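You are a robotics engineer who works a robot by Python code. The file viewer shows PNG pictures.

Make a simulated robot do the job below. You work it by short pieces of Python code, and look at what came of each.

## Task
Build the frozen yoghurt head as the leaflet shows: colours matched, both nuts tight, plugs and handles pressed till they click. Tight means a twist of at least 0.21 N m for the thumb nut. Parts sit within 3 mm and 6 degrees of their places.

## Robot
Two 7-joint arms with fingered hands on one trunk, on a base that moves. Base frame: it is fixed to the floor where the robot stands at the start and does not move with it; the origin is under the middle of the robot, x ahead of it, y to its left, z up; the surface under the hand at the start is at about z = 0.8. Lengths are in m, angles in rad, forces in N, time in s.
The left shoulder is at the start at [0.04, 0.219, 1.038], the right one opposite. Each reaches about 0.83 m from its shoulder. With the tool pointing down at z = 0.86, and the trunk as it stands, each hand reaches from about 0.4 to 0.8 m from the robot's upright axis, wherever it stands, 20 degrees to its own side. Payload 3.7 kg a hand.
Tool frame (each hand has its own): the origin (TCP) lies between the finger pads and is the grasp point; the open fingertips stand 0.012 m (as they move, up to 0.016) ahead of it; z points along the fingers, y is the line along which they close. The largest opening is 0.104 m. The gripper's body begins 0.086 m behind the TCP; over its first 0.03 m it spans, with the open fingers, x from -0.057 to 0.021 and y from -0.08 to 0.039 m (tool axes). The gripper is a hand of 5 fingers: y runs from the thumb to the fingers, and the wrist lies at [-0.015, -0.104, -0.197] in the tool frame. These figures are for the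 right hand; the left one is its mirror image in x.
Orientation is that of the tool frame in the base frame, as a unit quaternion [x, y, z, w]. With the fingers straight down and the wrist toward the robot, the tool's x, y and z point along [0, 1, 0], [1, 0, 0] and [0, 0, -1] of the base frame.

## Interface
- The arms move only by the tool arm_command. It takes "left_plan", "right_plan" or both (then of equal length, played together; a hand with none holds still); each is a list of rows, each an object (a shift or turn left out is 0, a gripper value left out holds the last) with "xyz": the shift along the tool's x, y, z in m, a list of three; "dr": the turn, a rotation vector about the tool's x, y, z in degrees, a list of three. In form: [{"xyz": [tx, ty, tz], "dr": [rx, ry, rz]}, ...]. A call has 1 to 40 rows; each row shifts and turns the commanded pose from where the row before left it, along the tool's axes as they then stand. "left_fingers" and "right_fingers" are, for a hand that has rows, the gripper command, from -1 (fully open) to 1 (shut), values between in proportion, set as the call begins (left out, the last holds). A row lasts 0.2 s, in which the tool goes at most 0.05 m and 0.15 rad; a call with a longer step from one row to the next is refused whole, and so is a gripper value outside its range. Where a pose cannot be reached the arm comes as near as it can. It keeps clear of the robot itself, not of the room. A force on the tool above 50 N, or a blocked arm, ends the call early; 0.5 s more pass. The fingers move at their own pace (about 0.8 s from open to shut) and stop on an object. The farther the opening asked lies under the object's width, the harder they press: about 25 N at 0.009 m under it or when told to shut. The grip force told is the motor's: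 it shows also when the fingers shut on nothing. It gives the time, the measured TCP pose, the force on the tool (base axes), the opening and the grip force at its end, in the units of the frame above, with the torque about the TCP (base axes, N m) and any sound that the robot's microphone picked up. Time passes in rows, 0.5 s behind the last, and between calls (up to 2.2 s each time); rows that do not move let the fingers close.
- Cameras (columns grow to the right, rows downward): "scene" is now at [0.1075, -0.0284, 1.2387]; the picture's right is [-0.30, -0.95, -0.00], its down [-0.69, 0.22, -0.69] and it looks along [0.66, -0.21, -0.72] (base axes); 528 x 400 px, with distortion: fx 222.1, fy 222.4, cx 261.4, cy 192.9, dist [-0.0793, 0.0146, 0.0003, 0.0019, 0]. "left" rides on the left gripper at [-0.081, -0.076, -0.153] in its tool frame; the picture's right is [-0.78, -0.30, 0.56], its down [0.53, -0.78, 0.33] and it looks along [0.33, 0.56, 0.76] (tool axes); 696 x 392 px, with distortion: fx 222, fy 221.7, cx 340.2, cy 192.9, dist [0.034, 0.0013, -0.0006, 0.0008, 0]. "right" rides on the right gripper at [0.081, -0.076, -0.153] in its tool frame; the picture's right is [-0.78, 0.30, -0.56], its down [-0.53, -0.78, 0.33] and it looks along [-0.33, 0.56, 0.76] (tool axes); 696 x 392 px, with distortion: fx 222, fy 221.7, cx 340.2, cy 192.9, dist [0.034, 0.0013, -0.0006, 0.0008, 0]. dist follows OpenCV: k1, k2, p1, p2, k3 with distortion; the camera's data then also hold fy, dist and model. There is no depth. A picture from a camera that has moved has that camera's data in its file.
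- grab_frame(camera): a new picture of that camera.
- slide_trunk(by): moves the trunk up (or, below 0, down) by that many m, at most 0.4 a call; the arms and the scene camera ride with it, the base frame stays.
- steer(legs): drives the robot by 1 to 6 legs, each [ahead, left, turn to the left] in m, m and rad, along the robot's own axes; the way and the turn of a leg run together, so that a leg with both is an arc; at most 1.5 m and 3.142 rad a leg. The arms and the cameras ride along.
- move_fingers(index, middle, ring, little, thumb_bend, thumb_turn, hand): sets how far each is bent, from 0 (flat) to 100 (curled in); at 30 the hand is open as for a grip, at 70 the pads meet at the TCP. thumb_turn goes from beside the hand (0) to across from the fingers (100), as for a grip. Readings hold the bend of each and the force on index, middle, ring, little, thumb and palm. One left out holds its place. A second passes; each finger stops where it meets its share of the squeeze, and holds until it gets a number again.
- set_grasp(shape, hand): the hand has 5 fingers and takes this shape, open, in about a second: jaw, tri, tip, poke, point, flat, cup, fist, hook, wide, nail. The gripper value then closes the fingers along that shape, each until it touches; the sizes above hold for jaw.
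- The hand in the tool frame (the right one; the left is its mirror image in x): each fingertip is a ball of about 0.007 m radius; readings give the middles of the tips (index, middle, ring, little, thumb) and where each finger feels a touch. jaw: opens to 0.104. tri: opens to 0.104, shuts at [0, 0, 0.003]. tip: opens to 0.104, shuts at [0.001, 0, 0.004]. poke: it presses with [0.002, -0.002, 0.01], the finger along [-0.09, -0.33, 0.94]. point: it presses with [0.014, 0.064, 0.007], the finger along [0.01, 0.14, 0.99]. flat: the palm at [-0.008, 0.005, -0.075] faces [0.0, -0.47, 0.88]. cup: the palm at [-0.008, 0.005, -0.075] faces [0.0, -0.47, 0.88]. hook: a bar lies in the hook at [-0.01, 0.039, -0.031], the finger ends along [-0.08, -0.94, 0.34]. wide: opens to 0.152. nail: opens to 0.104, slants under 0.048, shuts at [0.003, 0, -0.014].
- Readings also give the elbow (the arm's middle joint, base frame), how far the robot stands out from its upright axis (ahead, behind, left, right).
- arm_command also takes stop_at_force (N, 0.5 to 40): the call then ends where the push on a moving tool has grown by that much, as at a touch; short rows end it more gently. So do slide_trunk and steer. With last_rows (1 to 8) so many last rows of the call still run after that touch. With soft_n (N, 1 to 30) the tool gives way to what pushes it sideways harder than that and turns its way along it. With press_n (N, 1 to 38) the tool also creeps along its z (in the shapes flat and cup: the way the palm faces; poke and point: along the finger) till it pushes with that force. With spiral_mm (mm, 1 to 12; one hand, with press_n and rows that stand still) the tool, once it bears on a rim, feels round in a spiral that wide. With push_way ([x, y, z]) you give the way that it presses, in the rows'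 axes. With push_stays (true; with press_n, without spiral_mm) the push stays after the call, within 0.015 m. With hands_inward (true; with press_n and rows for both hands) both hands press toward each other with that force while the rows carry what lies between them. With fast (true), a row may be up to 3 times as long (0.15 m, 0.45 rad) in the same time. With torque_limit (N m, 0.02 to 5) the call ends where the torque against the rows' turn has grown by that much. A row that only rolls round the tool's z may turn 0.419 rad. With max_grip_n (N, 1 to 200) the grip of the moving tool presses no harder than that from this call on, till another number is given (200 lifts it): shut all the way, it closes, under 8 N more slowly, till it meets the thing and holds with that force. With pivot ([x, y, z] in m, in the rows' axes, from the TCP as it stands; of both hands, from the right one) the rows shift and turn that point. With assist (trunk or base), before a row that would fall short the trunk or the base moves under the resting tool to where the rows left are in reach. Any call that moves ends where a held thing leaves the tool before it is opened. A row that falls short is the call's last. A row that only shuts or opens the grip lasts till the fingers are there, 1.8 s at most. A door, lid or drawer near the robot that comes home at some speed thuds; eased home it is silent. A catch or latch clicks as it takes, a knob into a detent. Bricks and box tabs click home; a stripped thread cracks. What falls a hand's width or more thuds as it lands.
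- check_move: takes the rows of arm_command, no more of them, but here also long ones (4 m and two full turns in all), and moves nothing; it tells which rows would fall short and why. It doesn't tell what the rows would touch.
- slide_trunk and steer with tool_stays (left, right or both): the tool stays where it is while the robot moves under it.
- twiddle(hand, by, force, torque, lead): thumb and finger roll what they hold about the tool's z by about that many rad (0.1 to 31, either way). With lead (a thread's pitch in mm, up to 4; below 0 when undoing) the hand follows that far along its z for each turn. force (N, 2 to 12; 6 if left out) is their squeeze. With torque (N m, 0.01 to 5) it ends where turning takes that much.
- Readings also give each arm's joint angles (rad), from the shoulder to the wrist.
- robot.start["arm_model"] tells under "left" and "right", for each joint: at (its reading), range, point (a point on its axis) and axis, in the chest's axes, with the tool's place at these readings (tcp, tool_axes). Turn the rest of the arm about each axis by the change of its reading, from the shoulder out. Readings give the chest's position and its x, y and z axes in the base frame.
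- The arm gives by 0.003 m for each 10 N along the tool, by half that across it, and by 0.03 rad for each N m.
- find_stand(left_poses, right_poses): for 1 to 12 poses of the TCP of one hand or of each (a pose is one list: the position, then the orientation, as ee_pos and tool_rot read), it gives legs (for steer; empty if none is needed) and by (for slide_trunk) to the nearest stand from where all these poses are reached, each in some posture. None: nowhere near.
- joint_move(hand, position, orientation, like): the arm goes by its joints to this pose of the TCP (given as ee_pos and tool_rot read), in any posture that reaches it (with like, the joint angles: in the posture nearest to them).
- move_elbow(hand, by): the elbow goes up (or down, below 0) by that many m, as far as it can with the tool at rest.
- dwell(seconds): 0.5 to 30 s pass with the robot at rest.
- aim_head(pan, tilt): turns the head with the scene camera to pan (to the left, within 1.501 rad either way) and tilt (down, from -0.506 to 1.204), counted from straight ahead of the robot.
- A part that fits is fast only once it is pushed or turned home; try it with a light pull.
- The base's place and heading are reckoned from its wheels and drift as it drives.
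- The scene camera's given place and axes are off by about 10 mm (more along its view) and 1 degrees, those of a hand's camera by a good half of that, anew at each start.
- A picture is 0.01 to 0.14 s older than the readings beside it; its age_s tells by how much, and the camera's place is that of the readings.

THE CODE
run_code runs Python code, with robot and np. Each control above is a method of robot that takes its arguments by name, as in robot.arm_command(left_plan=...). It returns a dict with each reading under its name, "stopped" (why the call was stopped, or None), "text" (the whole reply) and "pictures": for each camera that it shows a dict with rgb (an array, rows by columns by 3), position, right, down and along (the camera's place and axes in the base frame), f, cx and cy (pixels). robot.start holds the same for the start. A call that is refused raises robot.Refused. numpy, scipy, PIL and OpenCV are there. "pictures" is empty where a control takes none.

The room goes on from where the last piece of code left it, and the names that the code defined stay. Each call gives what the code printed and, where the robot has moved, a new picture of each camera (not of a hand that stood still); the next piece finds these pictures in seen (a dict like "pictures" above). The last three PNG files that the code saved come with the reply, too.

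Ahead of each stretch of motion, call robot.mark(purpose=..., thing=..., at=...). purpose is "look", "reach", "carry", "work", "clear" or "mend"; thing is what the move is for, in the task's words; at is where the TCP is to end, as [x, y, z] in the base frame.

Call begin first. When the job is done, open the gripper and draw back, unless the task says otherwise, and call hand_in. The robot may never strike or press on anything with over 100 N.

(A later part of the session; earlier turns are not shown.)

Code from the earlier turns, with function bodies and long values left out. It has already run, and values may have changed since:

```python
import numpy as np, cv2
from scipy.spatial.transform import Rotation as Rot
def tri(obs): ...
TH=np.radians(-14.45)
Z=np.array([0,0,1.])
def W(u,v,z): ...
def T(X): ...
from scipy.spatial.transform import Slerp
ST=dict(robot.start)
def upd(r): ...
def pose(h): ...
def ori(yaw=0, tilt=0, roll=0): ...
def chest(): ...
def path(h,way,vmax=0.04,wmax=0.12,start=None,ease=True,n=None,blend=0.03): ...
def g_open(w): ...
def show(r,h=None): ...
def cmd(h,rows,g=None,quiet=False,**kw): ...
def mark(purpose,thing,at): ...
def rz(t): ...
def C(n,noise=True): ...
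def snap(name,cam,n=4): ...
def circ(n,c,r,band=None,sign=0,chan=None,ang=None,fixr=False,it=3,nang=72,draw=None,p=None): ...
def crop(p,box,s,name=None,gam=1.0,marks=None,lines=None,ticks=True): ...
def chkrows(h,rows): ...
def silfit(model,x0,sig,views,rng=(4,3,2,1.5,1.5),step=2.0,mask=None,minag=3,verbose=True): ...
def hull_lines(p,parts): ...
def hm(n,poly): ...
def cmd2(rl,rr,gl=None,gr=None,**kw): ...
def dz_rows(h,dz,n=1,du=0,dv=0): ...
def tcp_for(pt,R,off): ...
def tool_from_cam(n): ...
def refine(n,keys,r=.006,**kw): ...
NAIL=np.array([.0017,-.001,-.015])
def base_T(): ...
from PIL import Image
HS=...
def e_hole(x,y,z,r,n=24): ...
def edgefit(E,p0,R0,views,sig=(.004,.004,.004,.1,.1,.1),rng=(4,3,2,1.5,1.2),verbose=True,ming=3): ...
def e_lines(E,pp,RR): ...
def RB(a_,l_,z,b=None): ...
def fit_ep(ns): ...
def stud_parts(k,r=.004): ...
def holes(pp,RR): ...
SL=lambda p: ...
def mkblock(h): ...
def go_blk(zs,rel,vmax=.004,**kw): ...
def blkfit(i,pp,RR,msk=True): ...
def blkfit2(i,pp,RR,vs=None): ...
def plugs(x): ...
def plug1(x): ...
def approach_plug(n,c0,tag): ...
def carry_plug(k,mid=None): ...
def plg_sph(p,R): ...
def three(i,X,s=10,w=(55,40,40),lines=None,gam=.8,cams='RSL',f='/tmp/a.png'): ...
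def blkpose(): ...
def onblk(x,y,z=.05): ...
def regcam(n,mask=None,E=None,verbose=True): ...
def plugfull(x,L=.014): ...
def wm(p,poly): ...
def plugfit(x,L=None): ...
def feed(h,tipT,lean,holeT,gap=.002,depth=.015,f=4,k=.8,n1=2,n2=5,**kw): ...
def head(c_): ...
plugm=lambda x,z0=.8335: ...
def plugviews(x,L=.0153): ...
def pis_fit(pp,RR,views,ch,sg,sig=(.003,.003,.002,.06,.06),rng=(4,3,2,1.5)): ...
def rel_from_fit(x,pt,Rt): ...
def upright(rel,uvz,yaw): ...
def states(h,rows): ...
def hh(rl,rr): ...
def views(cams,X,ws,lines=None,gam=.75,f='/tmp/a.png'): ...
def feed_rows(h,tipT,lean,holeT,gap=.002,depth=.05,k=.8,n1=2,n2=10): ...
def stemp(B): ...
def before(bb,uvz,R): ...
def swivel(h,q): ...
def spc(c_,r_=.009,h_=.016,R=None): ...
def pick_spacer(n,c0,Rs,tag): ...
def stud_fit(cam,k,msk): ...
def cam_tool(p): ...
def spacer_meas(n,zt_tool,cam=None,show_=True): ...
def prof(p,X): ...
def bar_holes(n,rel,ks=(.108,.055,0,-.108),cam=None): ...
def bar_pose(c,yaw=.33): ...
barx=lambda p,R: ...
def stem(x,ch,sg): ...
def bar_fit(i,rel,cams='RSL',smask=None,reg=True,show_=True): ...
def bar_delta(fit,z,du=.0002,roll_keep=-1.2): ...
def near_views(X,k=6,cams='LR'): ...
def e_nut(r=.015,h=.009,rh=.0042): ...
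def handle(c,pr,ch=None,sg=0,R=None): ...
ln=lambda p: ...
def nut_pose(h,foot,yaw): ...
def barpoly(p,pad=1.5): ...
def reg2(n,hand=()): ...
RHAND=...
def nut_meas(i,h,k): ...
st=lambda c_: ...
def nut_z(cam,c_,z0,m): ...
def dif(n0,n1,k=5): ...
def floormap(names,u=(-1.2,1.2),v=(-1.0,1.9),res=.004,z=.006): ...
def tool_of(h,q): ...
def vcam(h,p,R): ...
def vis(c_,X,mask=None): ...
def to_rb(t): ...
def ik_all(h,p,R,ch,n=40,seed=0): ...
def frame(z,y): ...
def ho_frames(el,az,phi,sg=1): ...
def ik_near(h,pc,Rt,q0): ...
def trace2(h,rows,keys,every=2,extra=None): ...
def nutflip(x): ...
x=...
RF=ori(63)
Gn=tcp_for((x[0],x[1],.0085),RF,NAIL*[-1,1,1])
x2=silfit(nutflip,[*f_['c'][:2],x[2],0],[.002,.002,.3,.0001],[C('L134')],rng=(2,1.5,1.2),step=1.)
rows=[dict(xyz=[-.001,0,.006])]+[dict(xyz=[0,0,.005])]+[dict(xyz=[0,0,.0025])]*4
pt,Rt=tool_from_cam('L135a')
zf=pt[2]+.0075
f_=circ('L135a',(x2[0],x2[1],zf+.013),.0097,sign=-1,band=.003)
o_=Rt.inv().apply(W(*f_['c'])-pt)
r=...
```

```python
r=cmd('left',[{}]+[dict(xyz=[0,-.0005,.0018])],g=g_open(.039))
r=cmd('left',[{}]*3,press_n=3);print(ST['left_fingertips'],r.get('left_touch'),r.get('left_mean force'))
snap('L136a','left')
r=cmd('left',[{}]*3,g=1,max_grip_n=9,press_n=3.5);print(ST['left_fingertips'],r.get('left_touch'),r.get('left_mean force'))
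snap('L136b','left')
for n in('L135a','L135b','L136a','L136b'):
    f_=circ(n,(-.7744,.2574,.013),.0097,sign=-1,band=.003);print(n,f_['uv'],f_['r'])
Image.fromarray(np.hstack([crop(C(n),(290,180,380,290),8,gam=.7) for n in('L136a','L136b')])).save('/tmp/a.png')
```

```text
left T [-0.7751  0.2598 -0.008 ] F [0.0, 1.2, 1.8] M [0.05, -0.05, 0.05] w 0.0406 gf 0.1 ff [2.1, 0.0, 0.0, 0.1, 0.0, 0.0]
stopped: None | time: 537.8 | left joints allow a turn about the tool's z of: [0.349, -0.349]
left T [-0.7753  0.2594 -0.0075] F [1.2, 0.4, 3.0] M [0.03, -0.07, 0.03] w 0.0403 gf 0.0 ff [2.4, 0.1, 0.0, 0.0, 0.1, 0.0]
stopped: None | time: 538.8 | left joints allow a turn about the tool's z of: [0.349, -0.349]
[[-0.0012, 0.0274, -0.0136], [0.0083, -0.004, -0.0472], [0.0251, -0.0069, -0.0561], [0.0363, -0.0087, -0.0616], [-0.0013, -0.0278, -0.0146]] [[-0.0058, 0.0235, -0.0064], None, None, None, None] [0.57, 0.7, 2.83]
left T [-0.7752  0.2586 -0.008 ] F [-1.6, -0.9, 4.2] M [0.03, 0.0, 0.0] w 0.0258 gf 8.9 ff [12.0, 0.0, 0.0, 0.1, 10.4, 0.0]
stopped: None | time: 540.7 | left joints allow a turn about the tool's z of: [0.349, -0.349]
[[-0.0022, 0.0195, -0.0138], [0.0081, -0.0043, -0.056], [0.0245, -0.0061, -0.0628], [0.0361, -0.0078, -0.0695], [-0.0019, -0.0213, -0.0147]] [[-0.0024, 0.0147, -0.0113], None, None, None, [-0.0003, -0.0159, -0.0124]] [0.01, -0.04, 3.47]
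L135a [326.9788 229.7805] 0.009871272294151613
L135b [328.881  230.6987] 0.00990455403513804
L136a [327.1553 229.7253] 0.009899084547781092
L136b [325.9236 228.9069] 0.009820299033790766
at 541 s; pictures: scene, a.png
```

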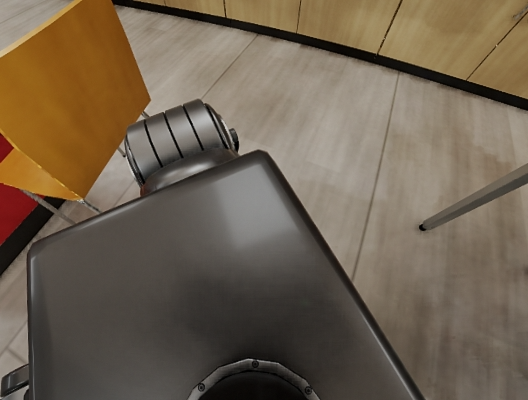

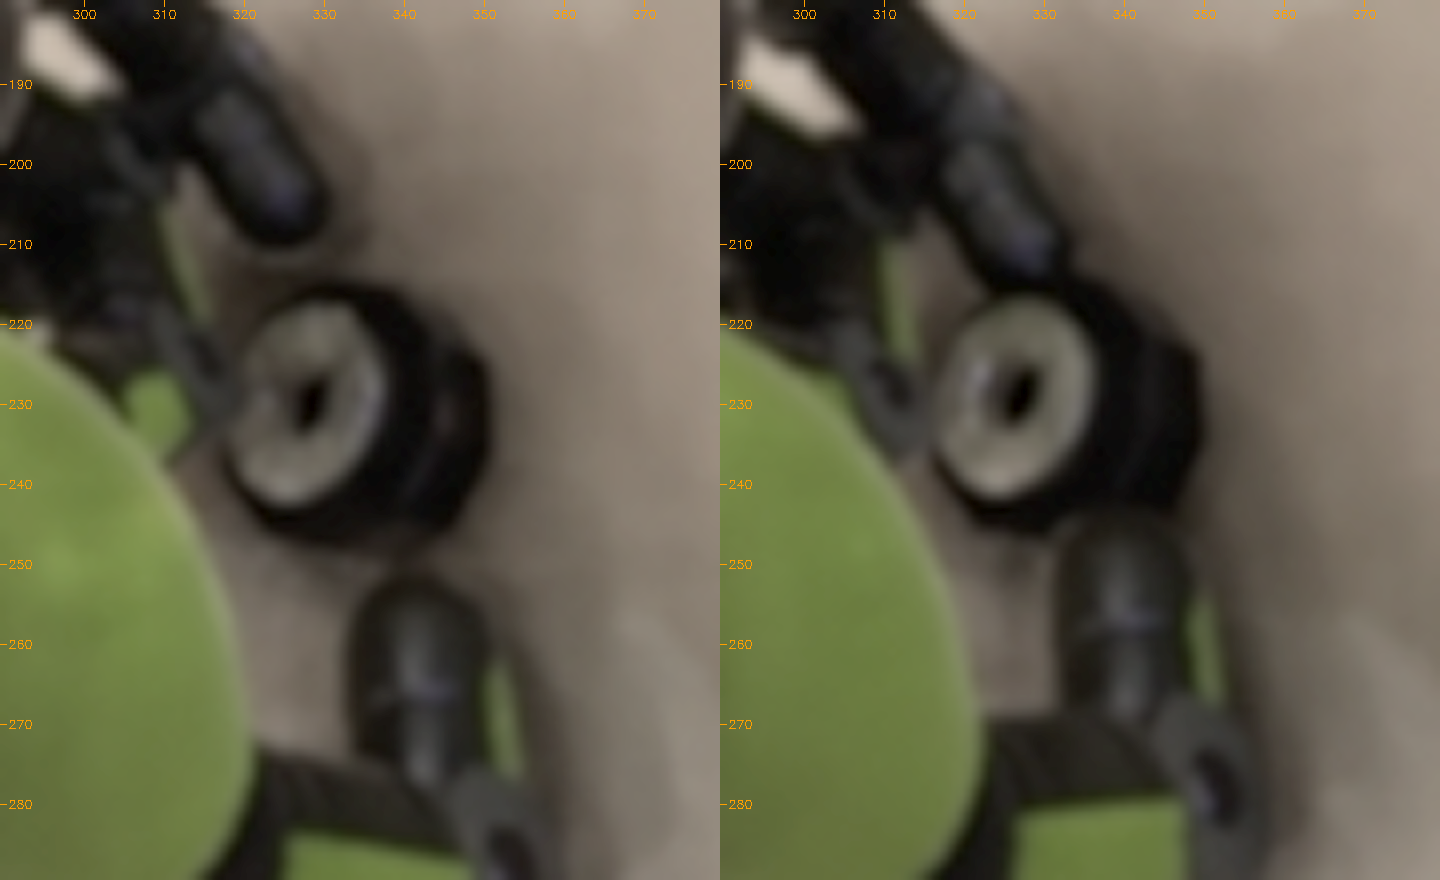

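```python
mark('mend','thumb nut',pose('left')[0]+Z*.39)
r=cmd('left',dz_rows('left',.024,3)+dz_rows('left',.03,2));print(r.get('left_touch'))
snap('L137','left')
if ST['left_grip_width']>.02 and not r['stopped']:
    r=upd(robot.slide_trunk(by=.335));show(r);print(r.get('left_touch'))
    snap('L138','left')
    Image.fromarray(np.hstack([crop(C(n),(290,190,370,280),8,gam=.6) for n in('L136b','L137','L138')])).save('/tmp/a.png')
```

```text
left T [-0.7753  0.2585  0.0458] F [-0.3, -0.7, 0.7] M [0.01, 0.01, -0.02] w 0.0242 gf 4.0 ff [4.2, 0.1, 0.1, 0.0, 4.3, 0.1]
stopped: None | time: 542.5 | left joints allow a turn about the tool's z of: [1.396, -2.094]
[[-0.0008, 0.0147, -0.0126], None, None, None, [-0.0008, -0.0151, -0.0141]]
left T [-0.7748  0.2591  0.3794] F [-0.3, 0.5, -0.2] M [-0.02, 0.02, -0.02] w 0.0246 gf 4.1 ff [4.4, 0.0, 0.0, 0.1, 4.4, 0.0]
right T [-0.2927 -0.0171  1.1404] F [0.4, 0.6, 0.1] M [0.02, 0.0, 0.02] w 0.034 gf 0.1 ff [0.0, 0.0, 0.0, 0.0, 0.1, 0.0]
stopped: None | time: 547.2
[[-0.0004, 0.0136, -0.0132], None, None, None, [-0.0001, -0.0166, -0.0146]]
at 547 s; pictures: scene, right, left, a.png
```

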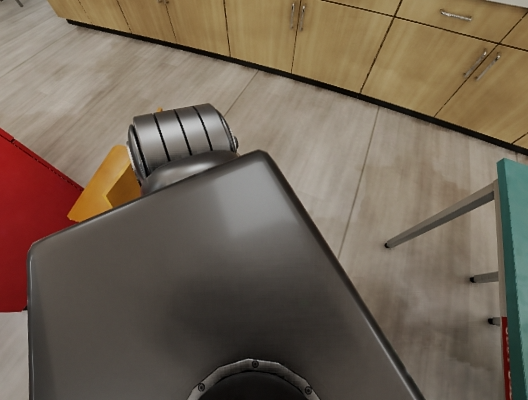

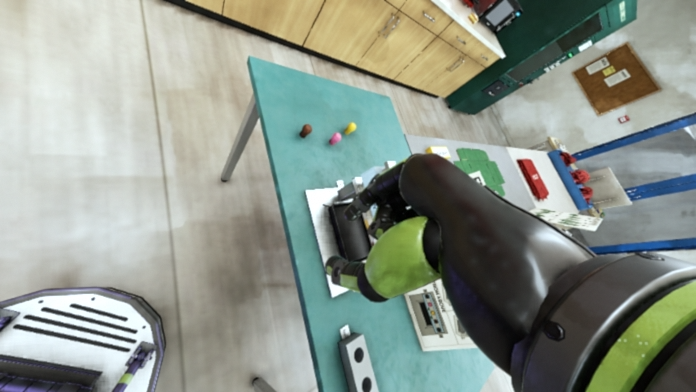

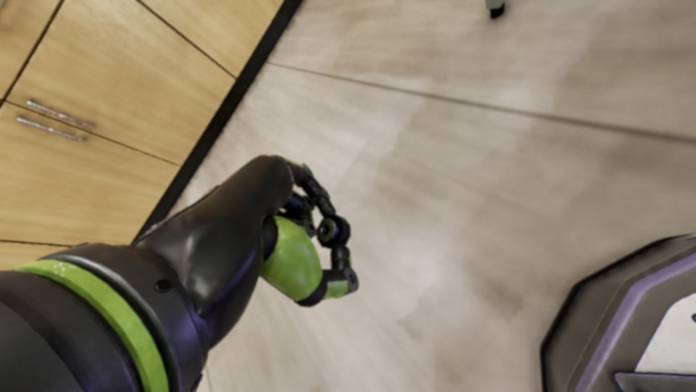

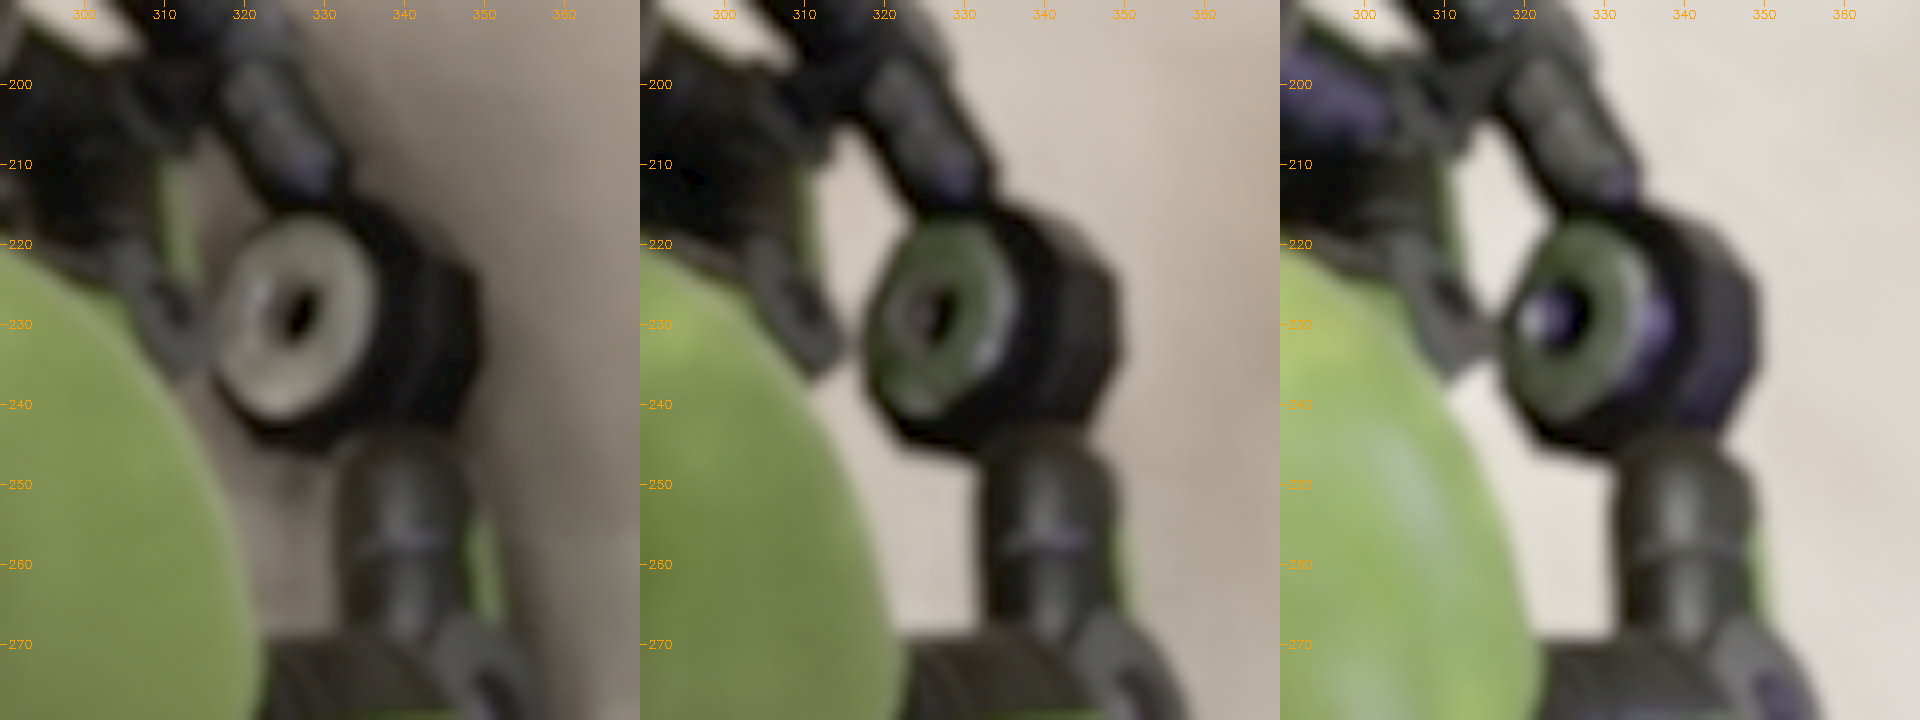

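```python
c_,Rc=chest();Rb=rz(base_T()[2]+TH)
def ho(el,az,phi,pc,back=.05):
    FL,FR=ho_frames(el,az,phi);RL_=Rot.from_matrix(Rb@FL);RR2=Rot.from_matrix(Rb@FR);cn=c_+Rb@np.array(pc)
    return (cn-RL_.apply([-.0015,-.001,-.012]),RL_),(cn-RR2.apply([0,-.0005,.0035+back]),RR2)
for el,phi,pc in((15,-80,(.45,.05,-.10)),(10,-85,(.45,.06,-.14)),(20,-75,(.45,.05,-.08))):
    wl,wr=ho(el,0,phi,pc);pl,Rl=pose('left')
    Rm_=Slerp([0,1],Rot.concatenate([Rl,wl[1]]))(.45)
    rl=path('left',[(W(*RB(.42,.27,.72)),Rm_),wl],vmax=.046,wmax=.14,blend=.15);rr=path('right',[wr],n=len(rl))
    print(el,phi,len(rl),np.degrees((Rl.inv()*wl[1]).magnitude()),robot.check_move(left_plan=rl,right_plan=rr)['text'][:120].replace('\n',' '))
    trace2('left',rl,('chair',),4);trace2('right',rr,('table','block','bar'),6)
hh(rl,rr)
```

```text
15 -80 18 118.9402352615712 every row is in reach left fingertips at the last pose, as now bent (base frame): [[0.098, 0.264, 0.982], [0.059, 0.292,
0 [-0.15  0.57 -0.65  1.16 -0.46 -0.38  1.49] 0.0 [ 0.01  0.38 -0.27] {'chair': (0.125, 34)}
4 [ 0.17  1.   -0.88  1.66  0.68 -0.71  1.21] 0.0 [ 0.08  0.48 -0.18] {'chair': (0.137, 34)}
8 [ 0.44  1.06 -0.74  1.74  1.34 -1.08  1.17] 0.0 [ 0.12  0.49 -0.15] {'chair': (0.177, 34)}
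12 [ 0.6   0.95 -0.64  1.77  1.71 -1.27  1.56] 0.0 [ 0.16  0.47 -0.15] {'chair': (0.211, 34)}
16 [ 0.71  0.77 -0.6   1.9   1.84 -1.1   2.15] 0.0 [ 0.2   0.43 -0.17] {'chair': (0.254, 34)}
17 [ 0.72  0.75 -0.6   1.92  1.83 -1.06  2.24] 0.0 [ 0.21  0.43 -0.17] {'chair': (0.261, 34)}
min clearance 0.116 end [ 0.72  0.75 -0.6   1.92  1.83 -1.06  2.24]
0 [ 2.53  1.06 -1.77  2.15 -1.4   1.52 -2.04] 0.0 [ 0.14 -0.49  0.14] {'table': (0.331, 18), 'block': (0.281, 18), 'bar': (0.278, 18)}
6 [ 2.31  1.15 -1.8   2.27 -1.53  1.02 -1.8 ] 0.0 [ 0.15 -0.5   0.1 ] {'table': (0.302, 18), 'block': (0.27, 7), 'bar': (0.267, 7)}
12 [ 1.88  1.13 -1.79  2.3  -2.13  0.47 -1.3 ] 0.0 [ 0.19 -0.5   0.04] {'table': (0.255, 22), 'block': (0.249, 28), 'bar': (0.245, 29)}
17 [ 0.92  0.9  -1.05  2.18 -2.51  0.37 -1.27] 0.0 [ 0.21 -0.46 -0.12] {'table': (0.121, 34), 'block': (0.178, 33), 'bar': (0.189, 33)}
min clearance 0.121 end [ 0.92  0.9  -1.05  2.18 -2.51  0.37 -1.27]
10 -85 18 117.29947537593293 every row is in reach left fingertips at the last pose, as now bent (base frame): [[0.09, 0.272, 0.942], [0.053, 0.301, 
0 [-0.15  0.57 -0.65  1.16 -0.46 -0.39  1.49] 0.0 [ 0.01  0.38 -0.27] {'chair': (0.125, 34)}
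4 [ 0.15  0.97 -0.84  1.67  0.64 -0.77  1.22] 0.0 [ 0.08  0.47 -0.19] {'chair': (0.135, 34)}
8 [ 0.41  1.02 -0.7   1.74  1.25 -1.15  1.22] 0.0 [ 0.12  0.48 -0.16] {'chair': (0.174, 34)}
12 [ 0.59  0.9  -0.61  1.75  1.61 -1.37  1.61] 0.0 [ 0.17  0.46 -0.16] {'chair': (0.214, 34)}
16 [ 0.65  0.73 -0.56  1.85  1.77 -1.24  2.17] 0.0 [ 0.2   0.42 -0.18] {'chair': (0.251, 34)}
17 [ 0.66  0.7  -0.55  1.87  1.77 -1.21  2.25] 0.0 [ 0.21  0.42 -0.19] {'chair': (0.257, 34)}
min clearance 0.116 end [ 0.66  0.7  -0.55  1.87  1.77 -1.21  2.25]
0 [ 2.53  1.06 -1.77  2.16 -1.4   1.52 -2.03] 0.0 [ 0.14 -0.49  0.14] {'table': (0.33, 18), 'block': (0.28, 18), 'bar': (0.278, 18)}
6 [ 2.27  1.17 -1.82  2.29 -1.58  0.98 -1.74] 0.0 [ 0.15 -0.5   0.09] {'table': (0.286, 18), 'block': (0.259, 7), 'bar': (0.258, 7)}
12 [ 1.71  1.12 -1.75  2.31 -2.34  0.45 -1.11] 0.0 [ 0.19 -0.49  0.02] {'table': (0.226, 22), 'block': (0.23, 29), 'bar': (0.228, 29)}
17 [ 0.65  0.79 -0.9   2.13 -2.51  0.35 -1.37] 0.0 [ 0.19 -0.43 -0.18] {'table': (0.072, 34), 'block': (0.203, 33), 'bar': (0.223, 33)}
min clearance 0.072 end [ 0.65  0.79 -0.9   2.13 -2.51  0.35 -1.37]
20 -75 18 121.04372175842884 every row is in reach left fingertips at the last pose, as now bent (base frame): [[0.1, 0.263, 1.003], [0.06, 0.291, 1.
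0 [-0.15  0.58 -0.66  1.16 -0.46 -0.38  1.5 ] 0.0 [ 0.01  0.38 -0.27] {'chair': (0.125, 34)}
4 [ 0.2   1.02 -0.92  1.65  0.73 -0.65  1.19] 0.0 [ 0.09  0.48 -0.17] {'chair': (0.141, 34)}
8 [ 0.45  1.09 -0.78  1.73  1.44 -1.    1.09] 0.0 [ 0.12  0.49 -0.14] {'chair': (0.178, 34)}
12 [ 0.6   1.   -0.67  1.78  1.81 -1.16  1.47] 0.0 [ 0.16  0.48 -0.14] {'chair': (0.206, 34)}
16 [ 0.72  0.83 -0.65  1.94  1.92 -0.95  2.06] 0.0 [ 0.2   0.45 -0.16] {'chair': (0.246, 34)}
17 [ 0.74  0.8  -0.66  1.96  1.9  -0.9   2.15] 0.0 [ 0.2   0.44 -0.16] {'chair': (0.254, 34)}
min clearance 0.116 end [ 0.74  0.8  -0.66  1.96  1.9  -0.9   2.15]
0 [ 2.53  1.06 -1.77  2.15 -1.4   1.52 -2.04] 0.0 [ 0.14 -0.48  0.14] {'table': (0.332, 18), 'block': (0.281, 18), 'bar': (0.279, 18)}
6 [ 2.33  1.14 -1.78  2.25 -1.52  1.04 -1.84] 0.0 [ 0.15 -0.5   0.1 ] {'table': (0.311, 18), 'block': (0.278, 22), 'bar': (0.275, 7)}
12 [ 1.96  1.11 -1.79  2.29 -2.01  0.5  -1.43] 0.0 [ 0.19 -0.49  0.06] {'table': (0.275, 22), 'block': (0.26, 33), 'bar': (0.253, 33)}
17 [ 1.18  0.94 -1.24  2.19 -2.51  0.37 -1.22] 0.0 [ 0.23 -0.46 -0.07] {'table': (0.169, 34), 'block': (0.171, 33), 'bar': (0.176, 33)}
min clearance 0.169 end [ 1.18  0.94 -1.24  2.19 -2.51  0.37 -1.22]
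hand to hand [0.69 0.64 0.6  0.55 0.52 0.48 0.45 0.42 0.4  0.38 0.35 0.32 0.26 0.2  0.15 0.09 0.05 0.02]
at 547 s; pictures: scene
```

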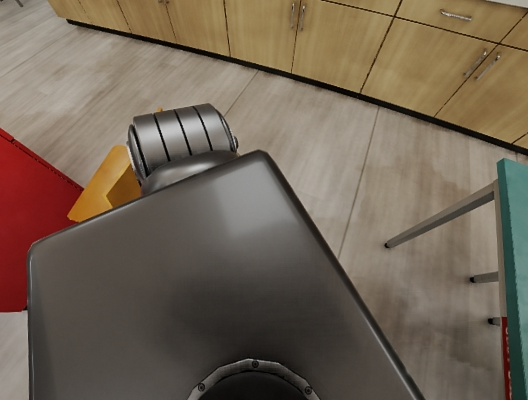

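```python
wl,wr=ho(20,0,-78,(.45,.05,-.08),back=.055);pl,Rl=pose('left')
Rm_=Slerp([0,1],Rot.concatenate([Rl,wl[1]]))(.45)
rl=path('left',[(W(*RB(.42,.27,.72)),Rm_),wl],vmax=.046,wmax=.14,blend=.15);rr=path('right',[wr],n=len(rl))
mark('mend','thumb nut',wl[0])
r=upd(robot.set_grasp(shape='tri',hand='right'))
r=cmd2(rl,rr,None,g_open(.05));print(r.get('left_touch'),ST['left_joint angles'],ST['right_joint angles'])
snap('L139','left');snap('R139','right')
pl,Rl=pose('left');cn=pl+Rl.apply([-.0015,-.001,-.012])
views([C('L139'),C('R139')],cn,(40,40),gam=.6)
```

```text
left T [-0.445   0.2055  1.0236] F [-0.6, 0.8, 0.6] M [0.01, 0.0, 0.02] w 0.0242 gf 3.9 ff [4.8, 0.0, 0.0, 0.1, 4.4, 0.0]
right T [-0.4071  0.1821  1.0404] F [0.5, 0.8, 0.1] M [0.02, 0.01, -0.02] w 0.0488 gf 0.0 ff [0.0, 0.0, 0.0, 0.1, 0.1, 0.0]
stopped: None | time: 552.2 | left joints allow a turn about the tool's z of: [6.283, -1.745] | right joints allow a turn about the tool's z of: [6.283, -2.618]
[[-0.001, 0.015, -0.0124], None, None, None, [-0.0002, -0.0148, -0.0142]] [0.77, 0.833, -0.702, 1.951, 1.969, -0.899, 2.145] [1.396, 0.977, -1.473, 2.204, -2.698, 0.339, -0.908]
origin 295 189 scale 8; origin 272 209 scale 8;
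at 552 s; pictures: scene, right, left, a.png
```

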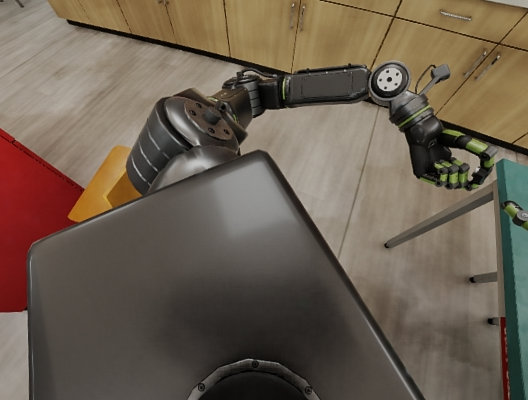

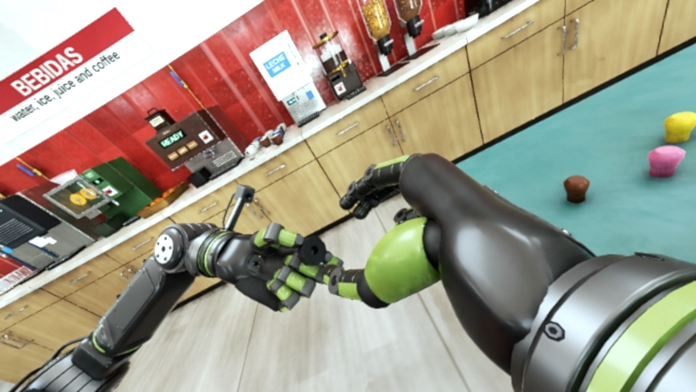

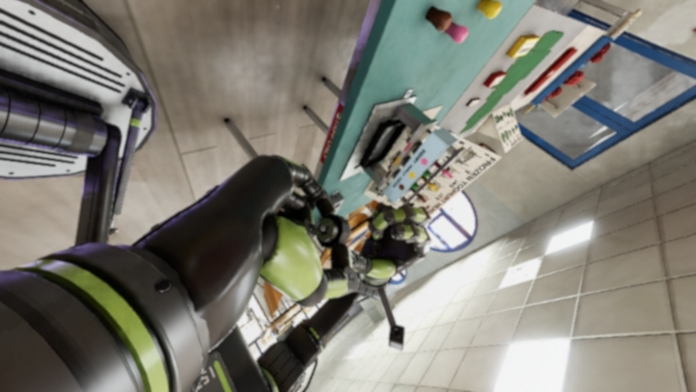

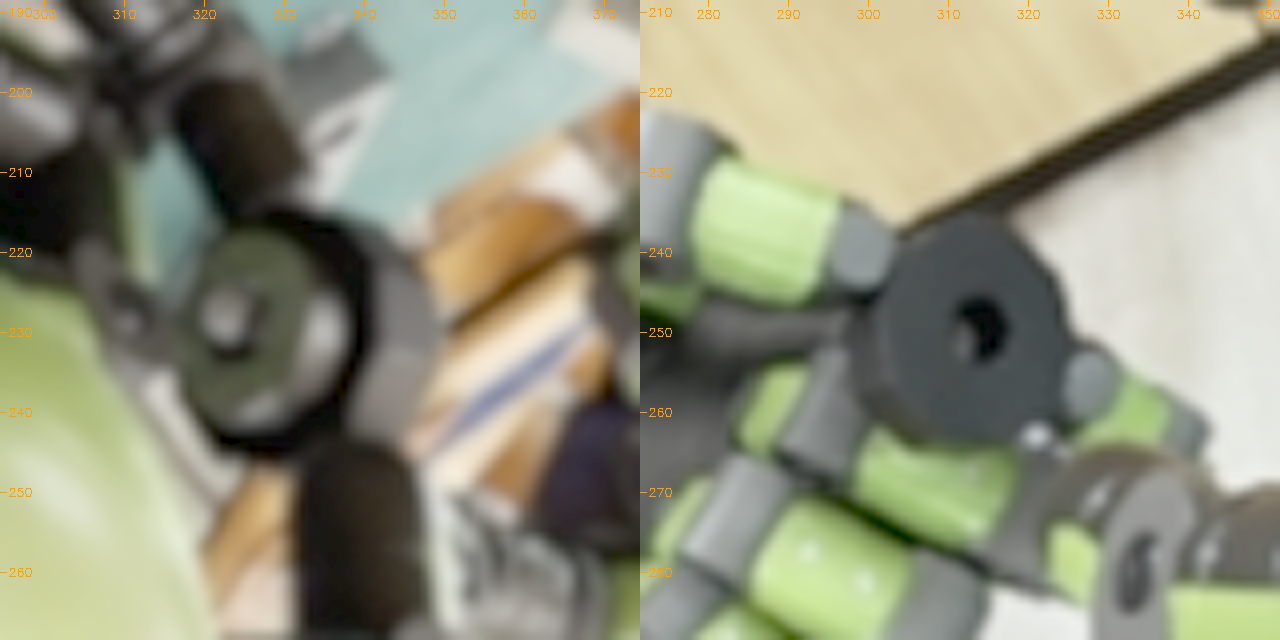

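```python
def e_ring(z,r,up,n=24):
    P_,t,ns=e_hole(0,0,z,r,n);return (P_,t,[Z*up])
ENF=e_nut(.0148,.009)+[e_ring(-.0135,.0097,-1),e_ring(-.0135,.004,-1,16)]
ptl,Rtl=tool_from_cam('L139');ptr,Rtr=tool_from_cam('R139')
mL=[[(312,195),(334,195),(334,216),(320,218)],[(330,243),(348,243),(350,270),(330,270)],[(295,215),(317,222),(317,240),(295,260)]]
mR=[[(270,225),(303,233),(303,246),(296,252),(270,250)],[(323,249),(345,252),(350,290),(318,290),(318,262)]]
best=[]
for ty in(-12,0,12):
    R0=Rtl*Rot.from_euler('y',np.radians(ty))*Rot.from_euler('z',0.)
    p0=ptl+Rtl.apply([-.001,-.001,-.012])+R0.apply([0,0,.0045])
    for nm,vs in(('L',[hm('L139',mL)]),('R',[hm('R139',mR)]),('both',[hm('L139',mL),hm('R139',mR)])):
        e_=edgefit(ENF,p0,R0,vs,sig=(.002,.002,.002,.15,.15,.15),rng=(3,2.5,2,1.5,1.2),ming=2,verbose=False)
        cm=e_[0]-e_[1].apply([0,0,.0045])
        print(ty,nm,'in L',np.round(Rtl.inv().apply(cm-ptl)*1000,1),np.round(np.degrees((Rtl.inv()*e_[1]).as_rotvec()),1),'in R',np.round(Rtr.inv().apply(cm-ptr)*1000,1),'axis in R',np.round(np.degrees(Rtr.inv().apply(e_[1].apply(-Z)))[:2],1))
    best.append(e_)
views([C('L139'),C('R139')],cn,(25,25),lambda p:e_lines(ENF,*best[1]),gam=.6)
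```

```text
-12 L in L [ -2.6  -1.  -13.6] [ 0.5 -8.   0.8] in R [ 0.4 -5.  61.2] axis in R [-0.5 -7.6]
-12 R in L [-2.2 -1.5 -9.5] [ 1.  -4.5 -1. ] in R [ 0.9 -5.5 57. ] axis in R [-0.9 -4.2]
-12 both in L [ -2.9  -0.1 -13.3] [ 0.9 -8.1 -0.3] in R [-0.5 -4.7 60.8] axis in R [-0.8 -7.7]
0 L in L [ -2.4  -0.8 -13.3] [ 0.6 -7.7  1.1] in R [ 0.3 -5.2 60.9] axis in R [-0.6 -7.3]
0 R in L [-2.2 -1.6 -9.4] [ 0.5 -3.8 -1.1] in R [ 1.  -5.5 56.9] axis in R [-0.4 -3.5]
0 both in L [ -2.8  -0.3 -13.1] [-0.4 -9.   2.6] in R [-0.3 -4.9 60.6] axis in R [ 0.3 -8.6]
12 L in L [ -0.6   0.6 -10.4] [-6.1  3.1 -2.3] in R [-1.1 -7.1 58. ] axis in R [6.1 3.5]
12 R in L [-2.1 -1.7 -9.3] [ 0.1 -2.9 -1.1] in R [ 1.1 -5.5 56.9] axis in R [-0.  -2.5]
12 both in L [ -2.4  -1.7 -10.7] [ 5.  16.9  2.9] in R [ 1.1 -5.3 58.2] axis in R [-4.4 17.1]
origin 310 204 scale 12; origin 287 224 scale 12;
at 552 s; pictures: a.png
```

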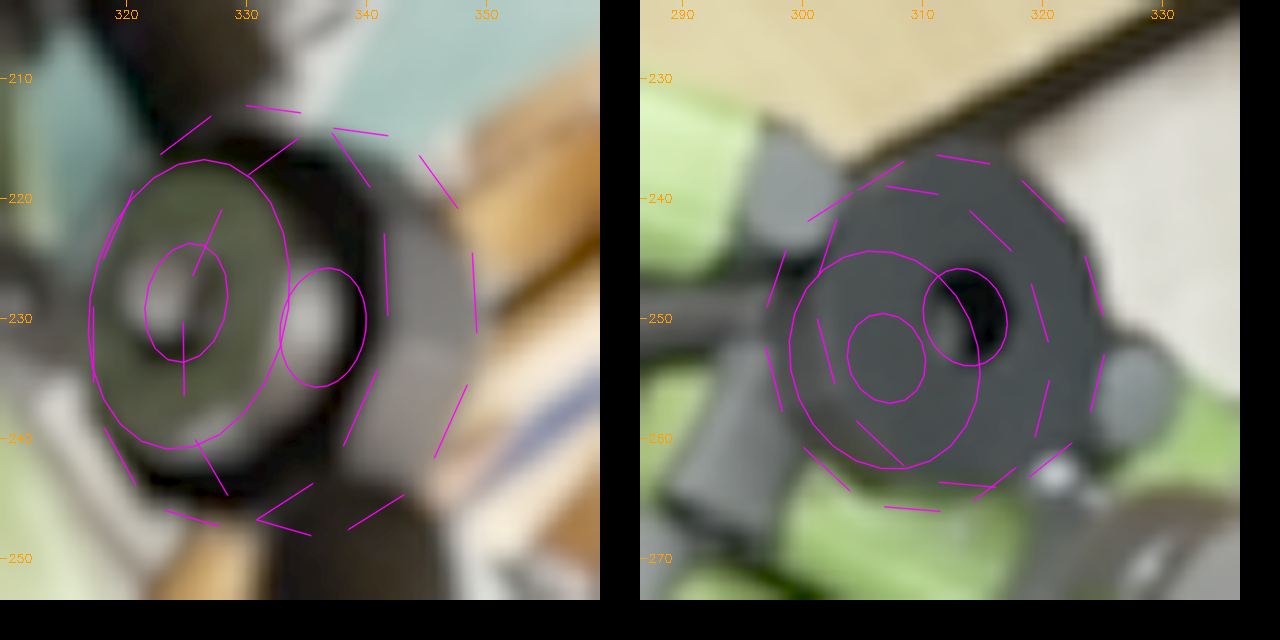

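```python
pr,Rr=pose('right');cN=pr+Rr.apply([0,-.005,.0603]);R1=Rr*Rot.from_euler('x',np.radians(6.5));p1=cN-R1.apply([0,-.0005,.0035])
rows=path('right',[(p1-R1.apply([0,0,.028]),R1)],n=3)+path('right',[(p1,R1)],start=(p1-R1.apply([0,0,.028]),R1),n=4,ease=False)
t_=chkrows('right',rows);print(t_[:200])
if t_.startswith('every'):
    mark('mend','thumb nut',p1);r=cmd('right',rows,g=g_open(.046),stop_at_force=2.5);print(ST['left_grip_width'],ST['right_fingertips'])
    snap('L140','left');snap('R140','right')
    views([C('L140'),C('R140')],cN,(50,50),gam=.6)
```

```text
every row is in reach
right fingertips at the last pose, as now bent (base frame): [[0.109, 0.288, 1.032], [0.115, 0.285, 1.016], [0.131, 0.214, 1.017], [0.139, 0.207, 1.008], [0.068, 0.241, 1.015]]
right T [-0.4518  0.2117  1.0212] F [0.5, -0.9, -0.4] M [0.0, -0.04, 0.02] w 0.0466 gf 0.0 ff [0.1, 0.1, 0.1, 0.0, 0.0, 0.0]
stopped: None | time: 554.9 | right joints allow a turn about the tool's z of: [6.283, -2.618]
0.0242 [[0.0069, 0.03, 0.0043], [-0.0097, 0.0301, 0.0041], [-0.0252, -0.0069, -0.0552], [-0.037, -0.0077, -0.0628], [-0.0003, -0.0311, 0.0027]]
origin 282 178 scale 6; origin 297 186 scale 6;
at 555 s; pictures: scene, right, a.png
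```

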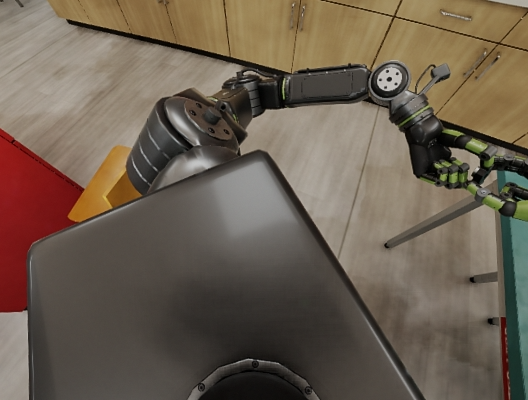

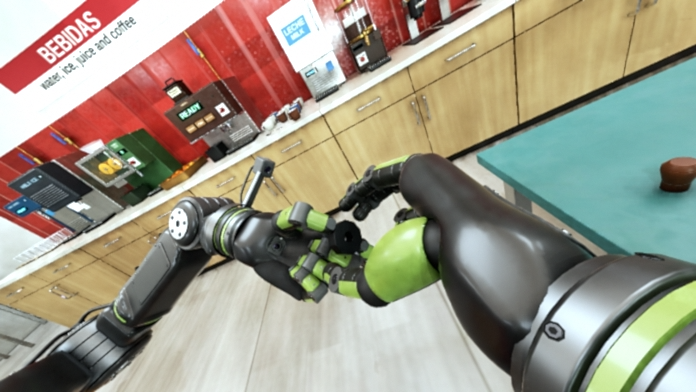

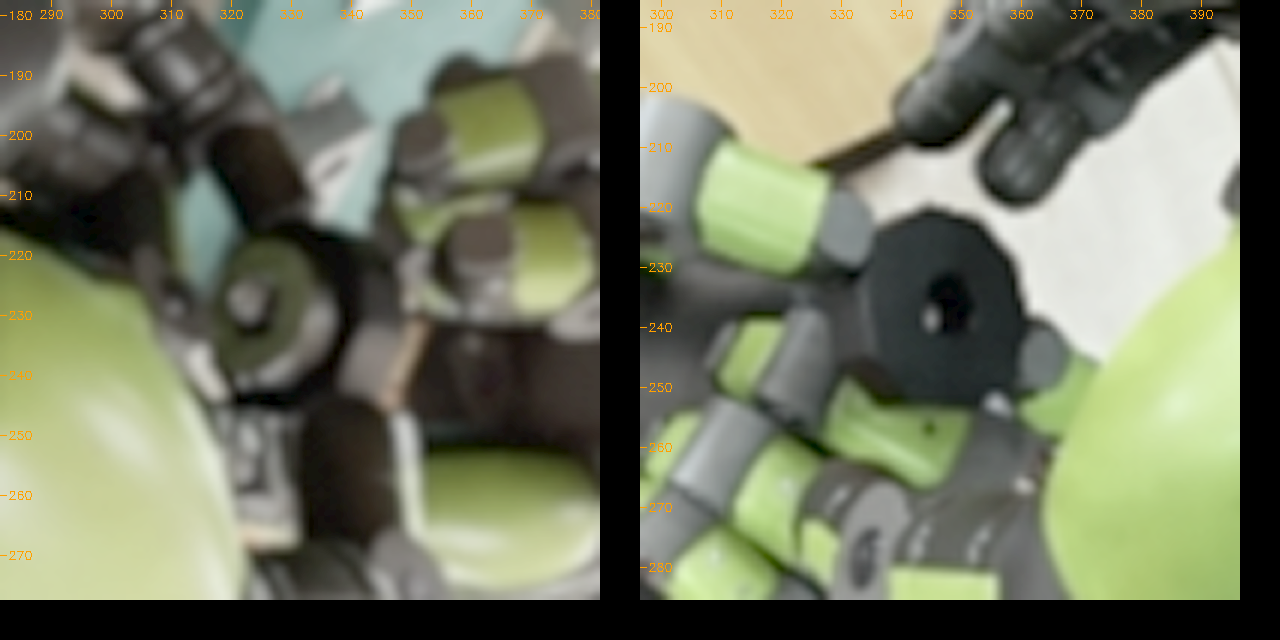

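```python
ptl,Rtl=tool_from_cam('L140');ptr,Rtr=tool_from_cam('R140')
relL=(np.array([-.0025,-.0008,-.0132]),Rot.from_rotvec(np.radians([.5,-7.7,1])))
R0=Rtl*relL[1];p0=ptl+Rtl.apply(relL[0])+R0.apply([0,0,.0045])
print('by FK: disc centre in R',np.round(Rtr.inv().apply(ptl+Rtl.apply(relL[0])-ptr)*1000,1))
mR=[[(295,205),(336,217),(334,232),(328,245),(295,250)],[(359,238),(375,240),(375,270),(352,270),(352,252)]]
e_=edgefit(ENF,p0,R0,[hm('R140',mR)],sig=(.002,.002,.002,.05,.05,.15),rng=(3,2.5,2,1.5,1.2),ming=2,verbose=False);cm=e_[0]-e_[1].apply([0,0,.0045])
print('R cam: in R',np.round(Rtr.inv().apply(cm-ptr)*1000,1),'axis in R',np.round(np.degrees(Rtr.inv().apply(e_[1].apply(-Z)))[:2],1))
def ball(p,c,r=.007):
    d_=c-p['position'];d_/=np.linalg.norm(d_);a=np.cross(d_,Z);a/=np.linalg.norm(a);b=np.cross(d_,a);t=np.linspace(0,2*np.pi,25);return c+r*(np.cos(t)[:,None]*a+np.sin(t)[:,None]*b)
tips=[ptr+Rtr.apply(t) for t in np.array(ST['right_fingertips'])[[0,1,4]]]+[ptl+Rtl.apply(t) for t in np.array(ST['left_fingertips'])[[0,4]]]
views([C('L140'),C('R140')],cN,(45,45),lambda p:[ball(p,t) for t in tips]+e_lines(ENF[:-2],*e_),gam=.6)
```

```text
by FK: disc centre in R [-0.9  0.9  2.4]
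R cam: in R [-0.5 -0.3  2.2] axis in R [0.7 2.3]
origin 287 183 scale 7; origin 302 191 scale 7;
at 555 s; pictures: a.png
```

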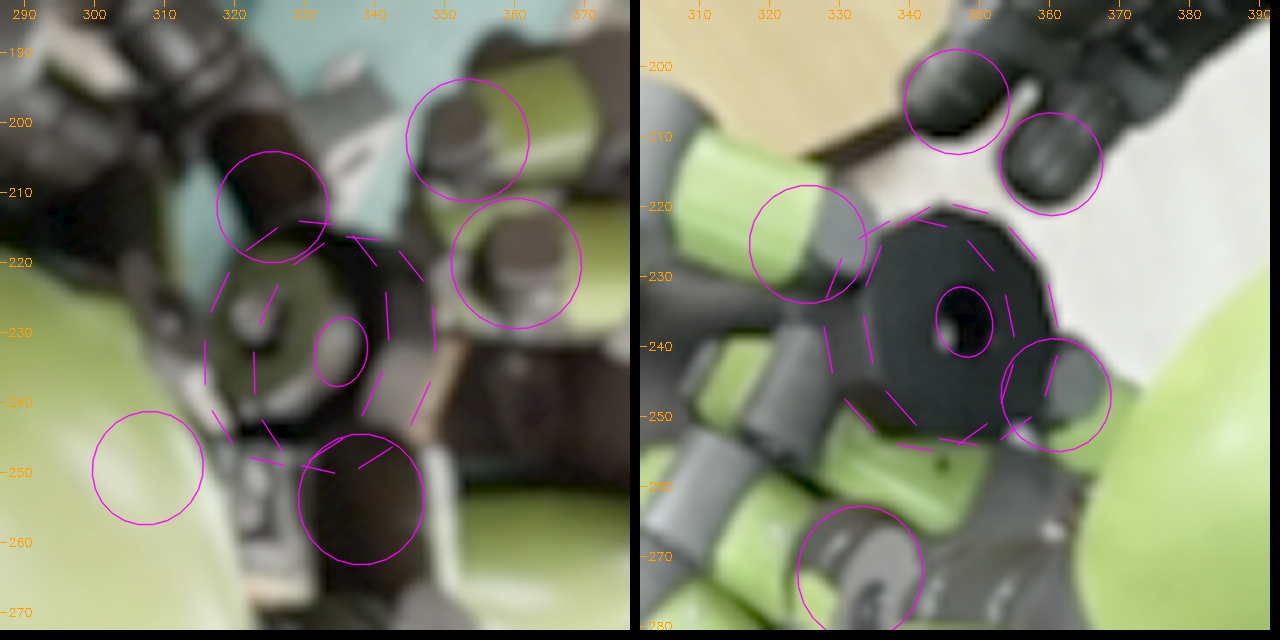

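```python
r=cmd('right',[{}]*3,g=1,max_grip_n=10);print(ST['right_fingertips'],r.get('right_touch'),ST['left_finger forces'],ST['left_force'])
snap('R141','right')
ff=ST['right_finger forces']
if min(ff[0],ff[1],ff[4])>1.2 and .02<ST['right_grip_width']<.03:
    r=cmd('left',[{}]*2,g=g_open(.042));print(ST['right_finger forces'],r.get('right_touch'))
snap('R142','right');snap('L142','left')
Image.fromarray(np.hstack([crop(C(n),(300,190,390,285),8,gam=.6) for n in('R141','R142')])).save('/tmp/a.png')
```

```text
right T [-0.4516  0.2113  1.0209] F [0.0, 1.5, 0.7] M [0.03, 0.01, -0.05] w 0.0242 gf 10.2 ff [4.2, 4.1, 0.0, 0.1, 7.4, 0.0]
stopped: None | time: 557.8 | right joints allow a turn about the tool's z of: [6.283, -2.618]
[[0.0093, 0.0159, 0.0041], [-0.0097, 0.0171, 0.004], [-0.0253, -0.0053, -0.065], [-0.0371, -0.0048, -0.0704], [-0.0004, -0.021, 0.0025]] [[0.0065, 0.0115, 0.0036], [-0.0065, 0.0122, 0.004], None, None, [0.0002, -0.0155, 0.0017]] [4.8, 0.1, 0.0, 0.0, 3.8, 0.0] [-0.4, -2.7, 0.2]
left T [-0.4447  0.2057  1.024 ] F [0.5, -1.1, -0.1] M [0.0, -0.01, -0.04] w 0.0421 gf 0.0 ff [0.1, 0.0, 0.1, 0.0, 0.0, 0.0]
stopped: None | time: 560.0 | left joints allow a turn about the tool's z of: [6.283, -1.745]
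[3.6, 3.7, 0.0, 0.1, 8.1, 0.1] [[0.0055, 0.0122, 0.0042], [-0.0065, 0.012, 0.0025], None, None, [-0.0005, -0.0159, 0.002]]
at 560 s; pictures: scene, right, left, a.png
```

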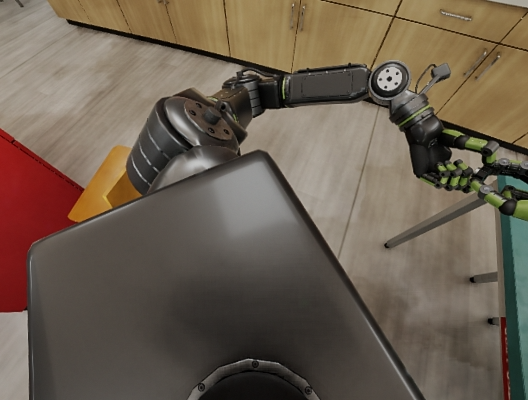

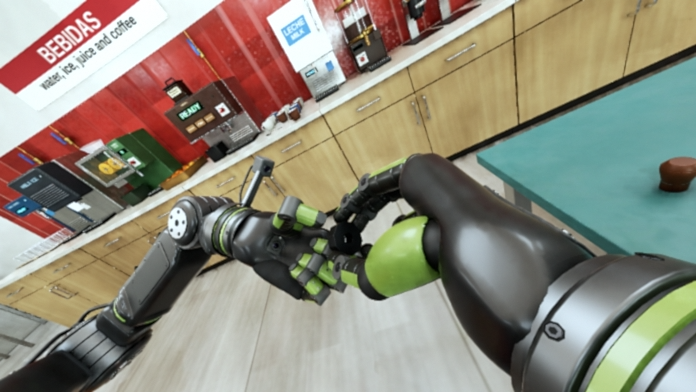

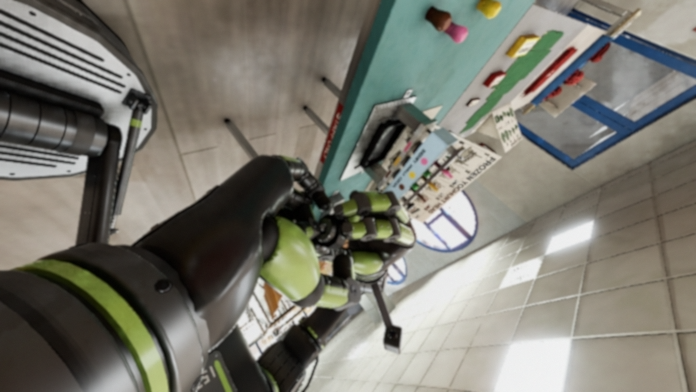

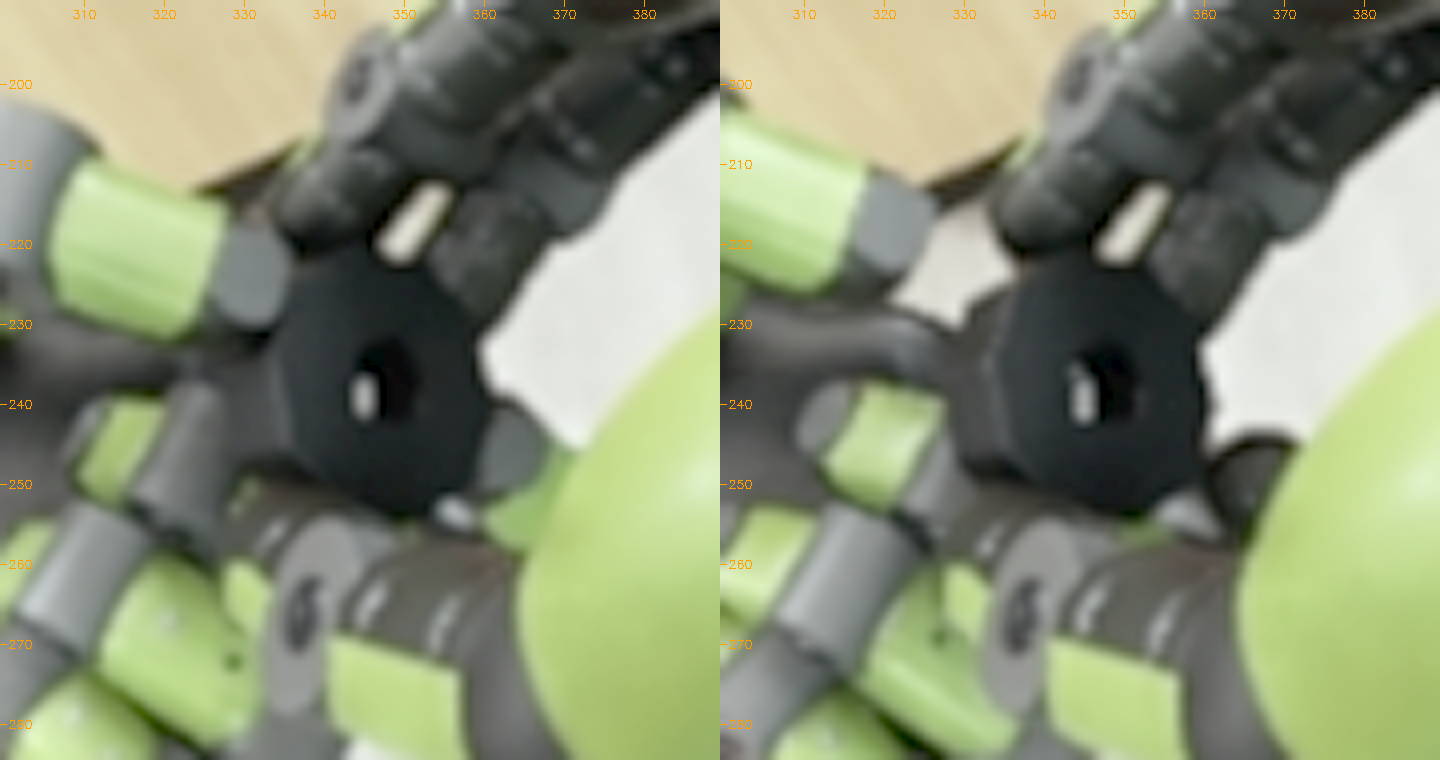

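```python
im=crop(C('R133'),(480,0,696,260),6,gam=.85,ticks=False)
M=cv2.getRotationMatrix2D((im.shape[1]/2,im.shape[0]/2),62,1);o=cv2.warpAffine(im,M+np.array([[0,0,250],[0,0,-200]]),(1900,1100),flags=cv2.INTER_CUBIC)
Image.fromarray(o).save('/tmp/a.png')
n='R127';refine(n,[]);c7=regcam(n,RHAND+barpoly(C(n)))
n='S127';refine(n,[]);c7=regcam(n,barpoly(C(n)))
```

```text
R127 refined on 20 [ 0.4 -0.7 -0.4 -0.9  0.2 -0.4]
R127 shift [ 0.2  0.4 -0.7] rot [-0.41  0.05  0.52]
S127 refined on 21 [ 0.3 -0.3 -0.  -0.4 -0.2 -0.3]
S127 shift [-0.3  0.6 -0.6] rot [-0.42  0.08  0.35]
at 560 s; pictures: a.png
```

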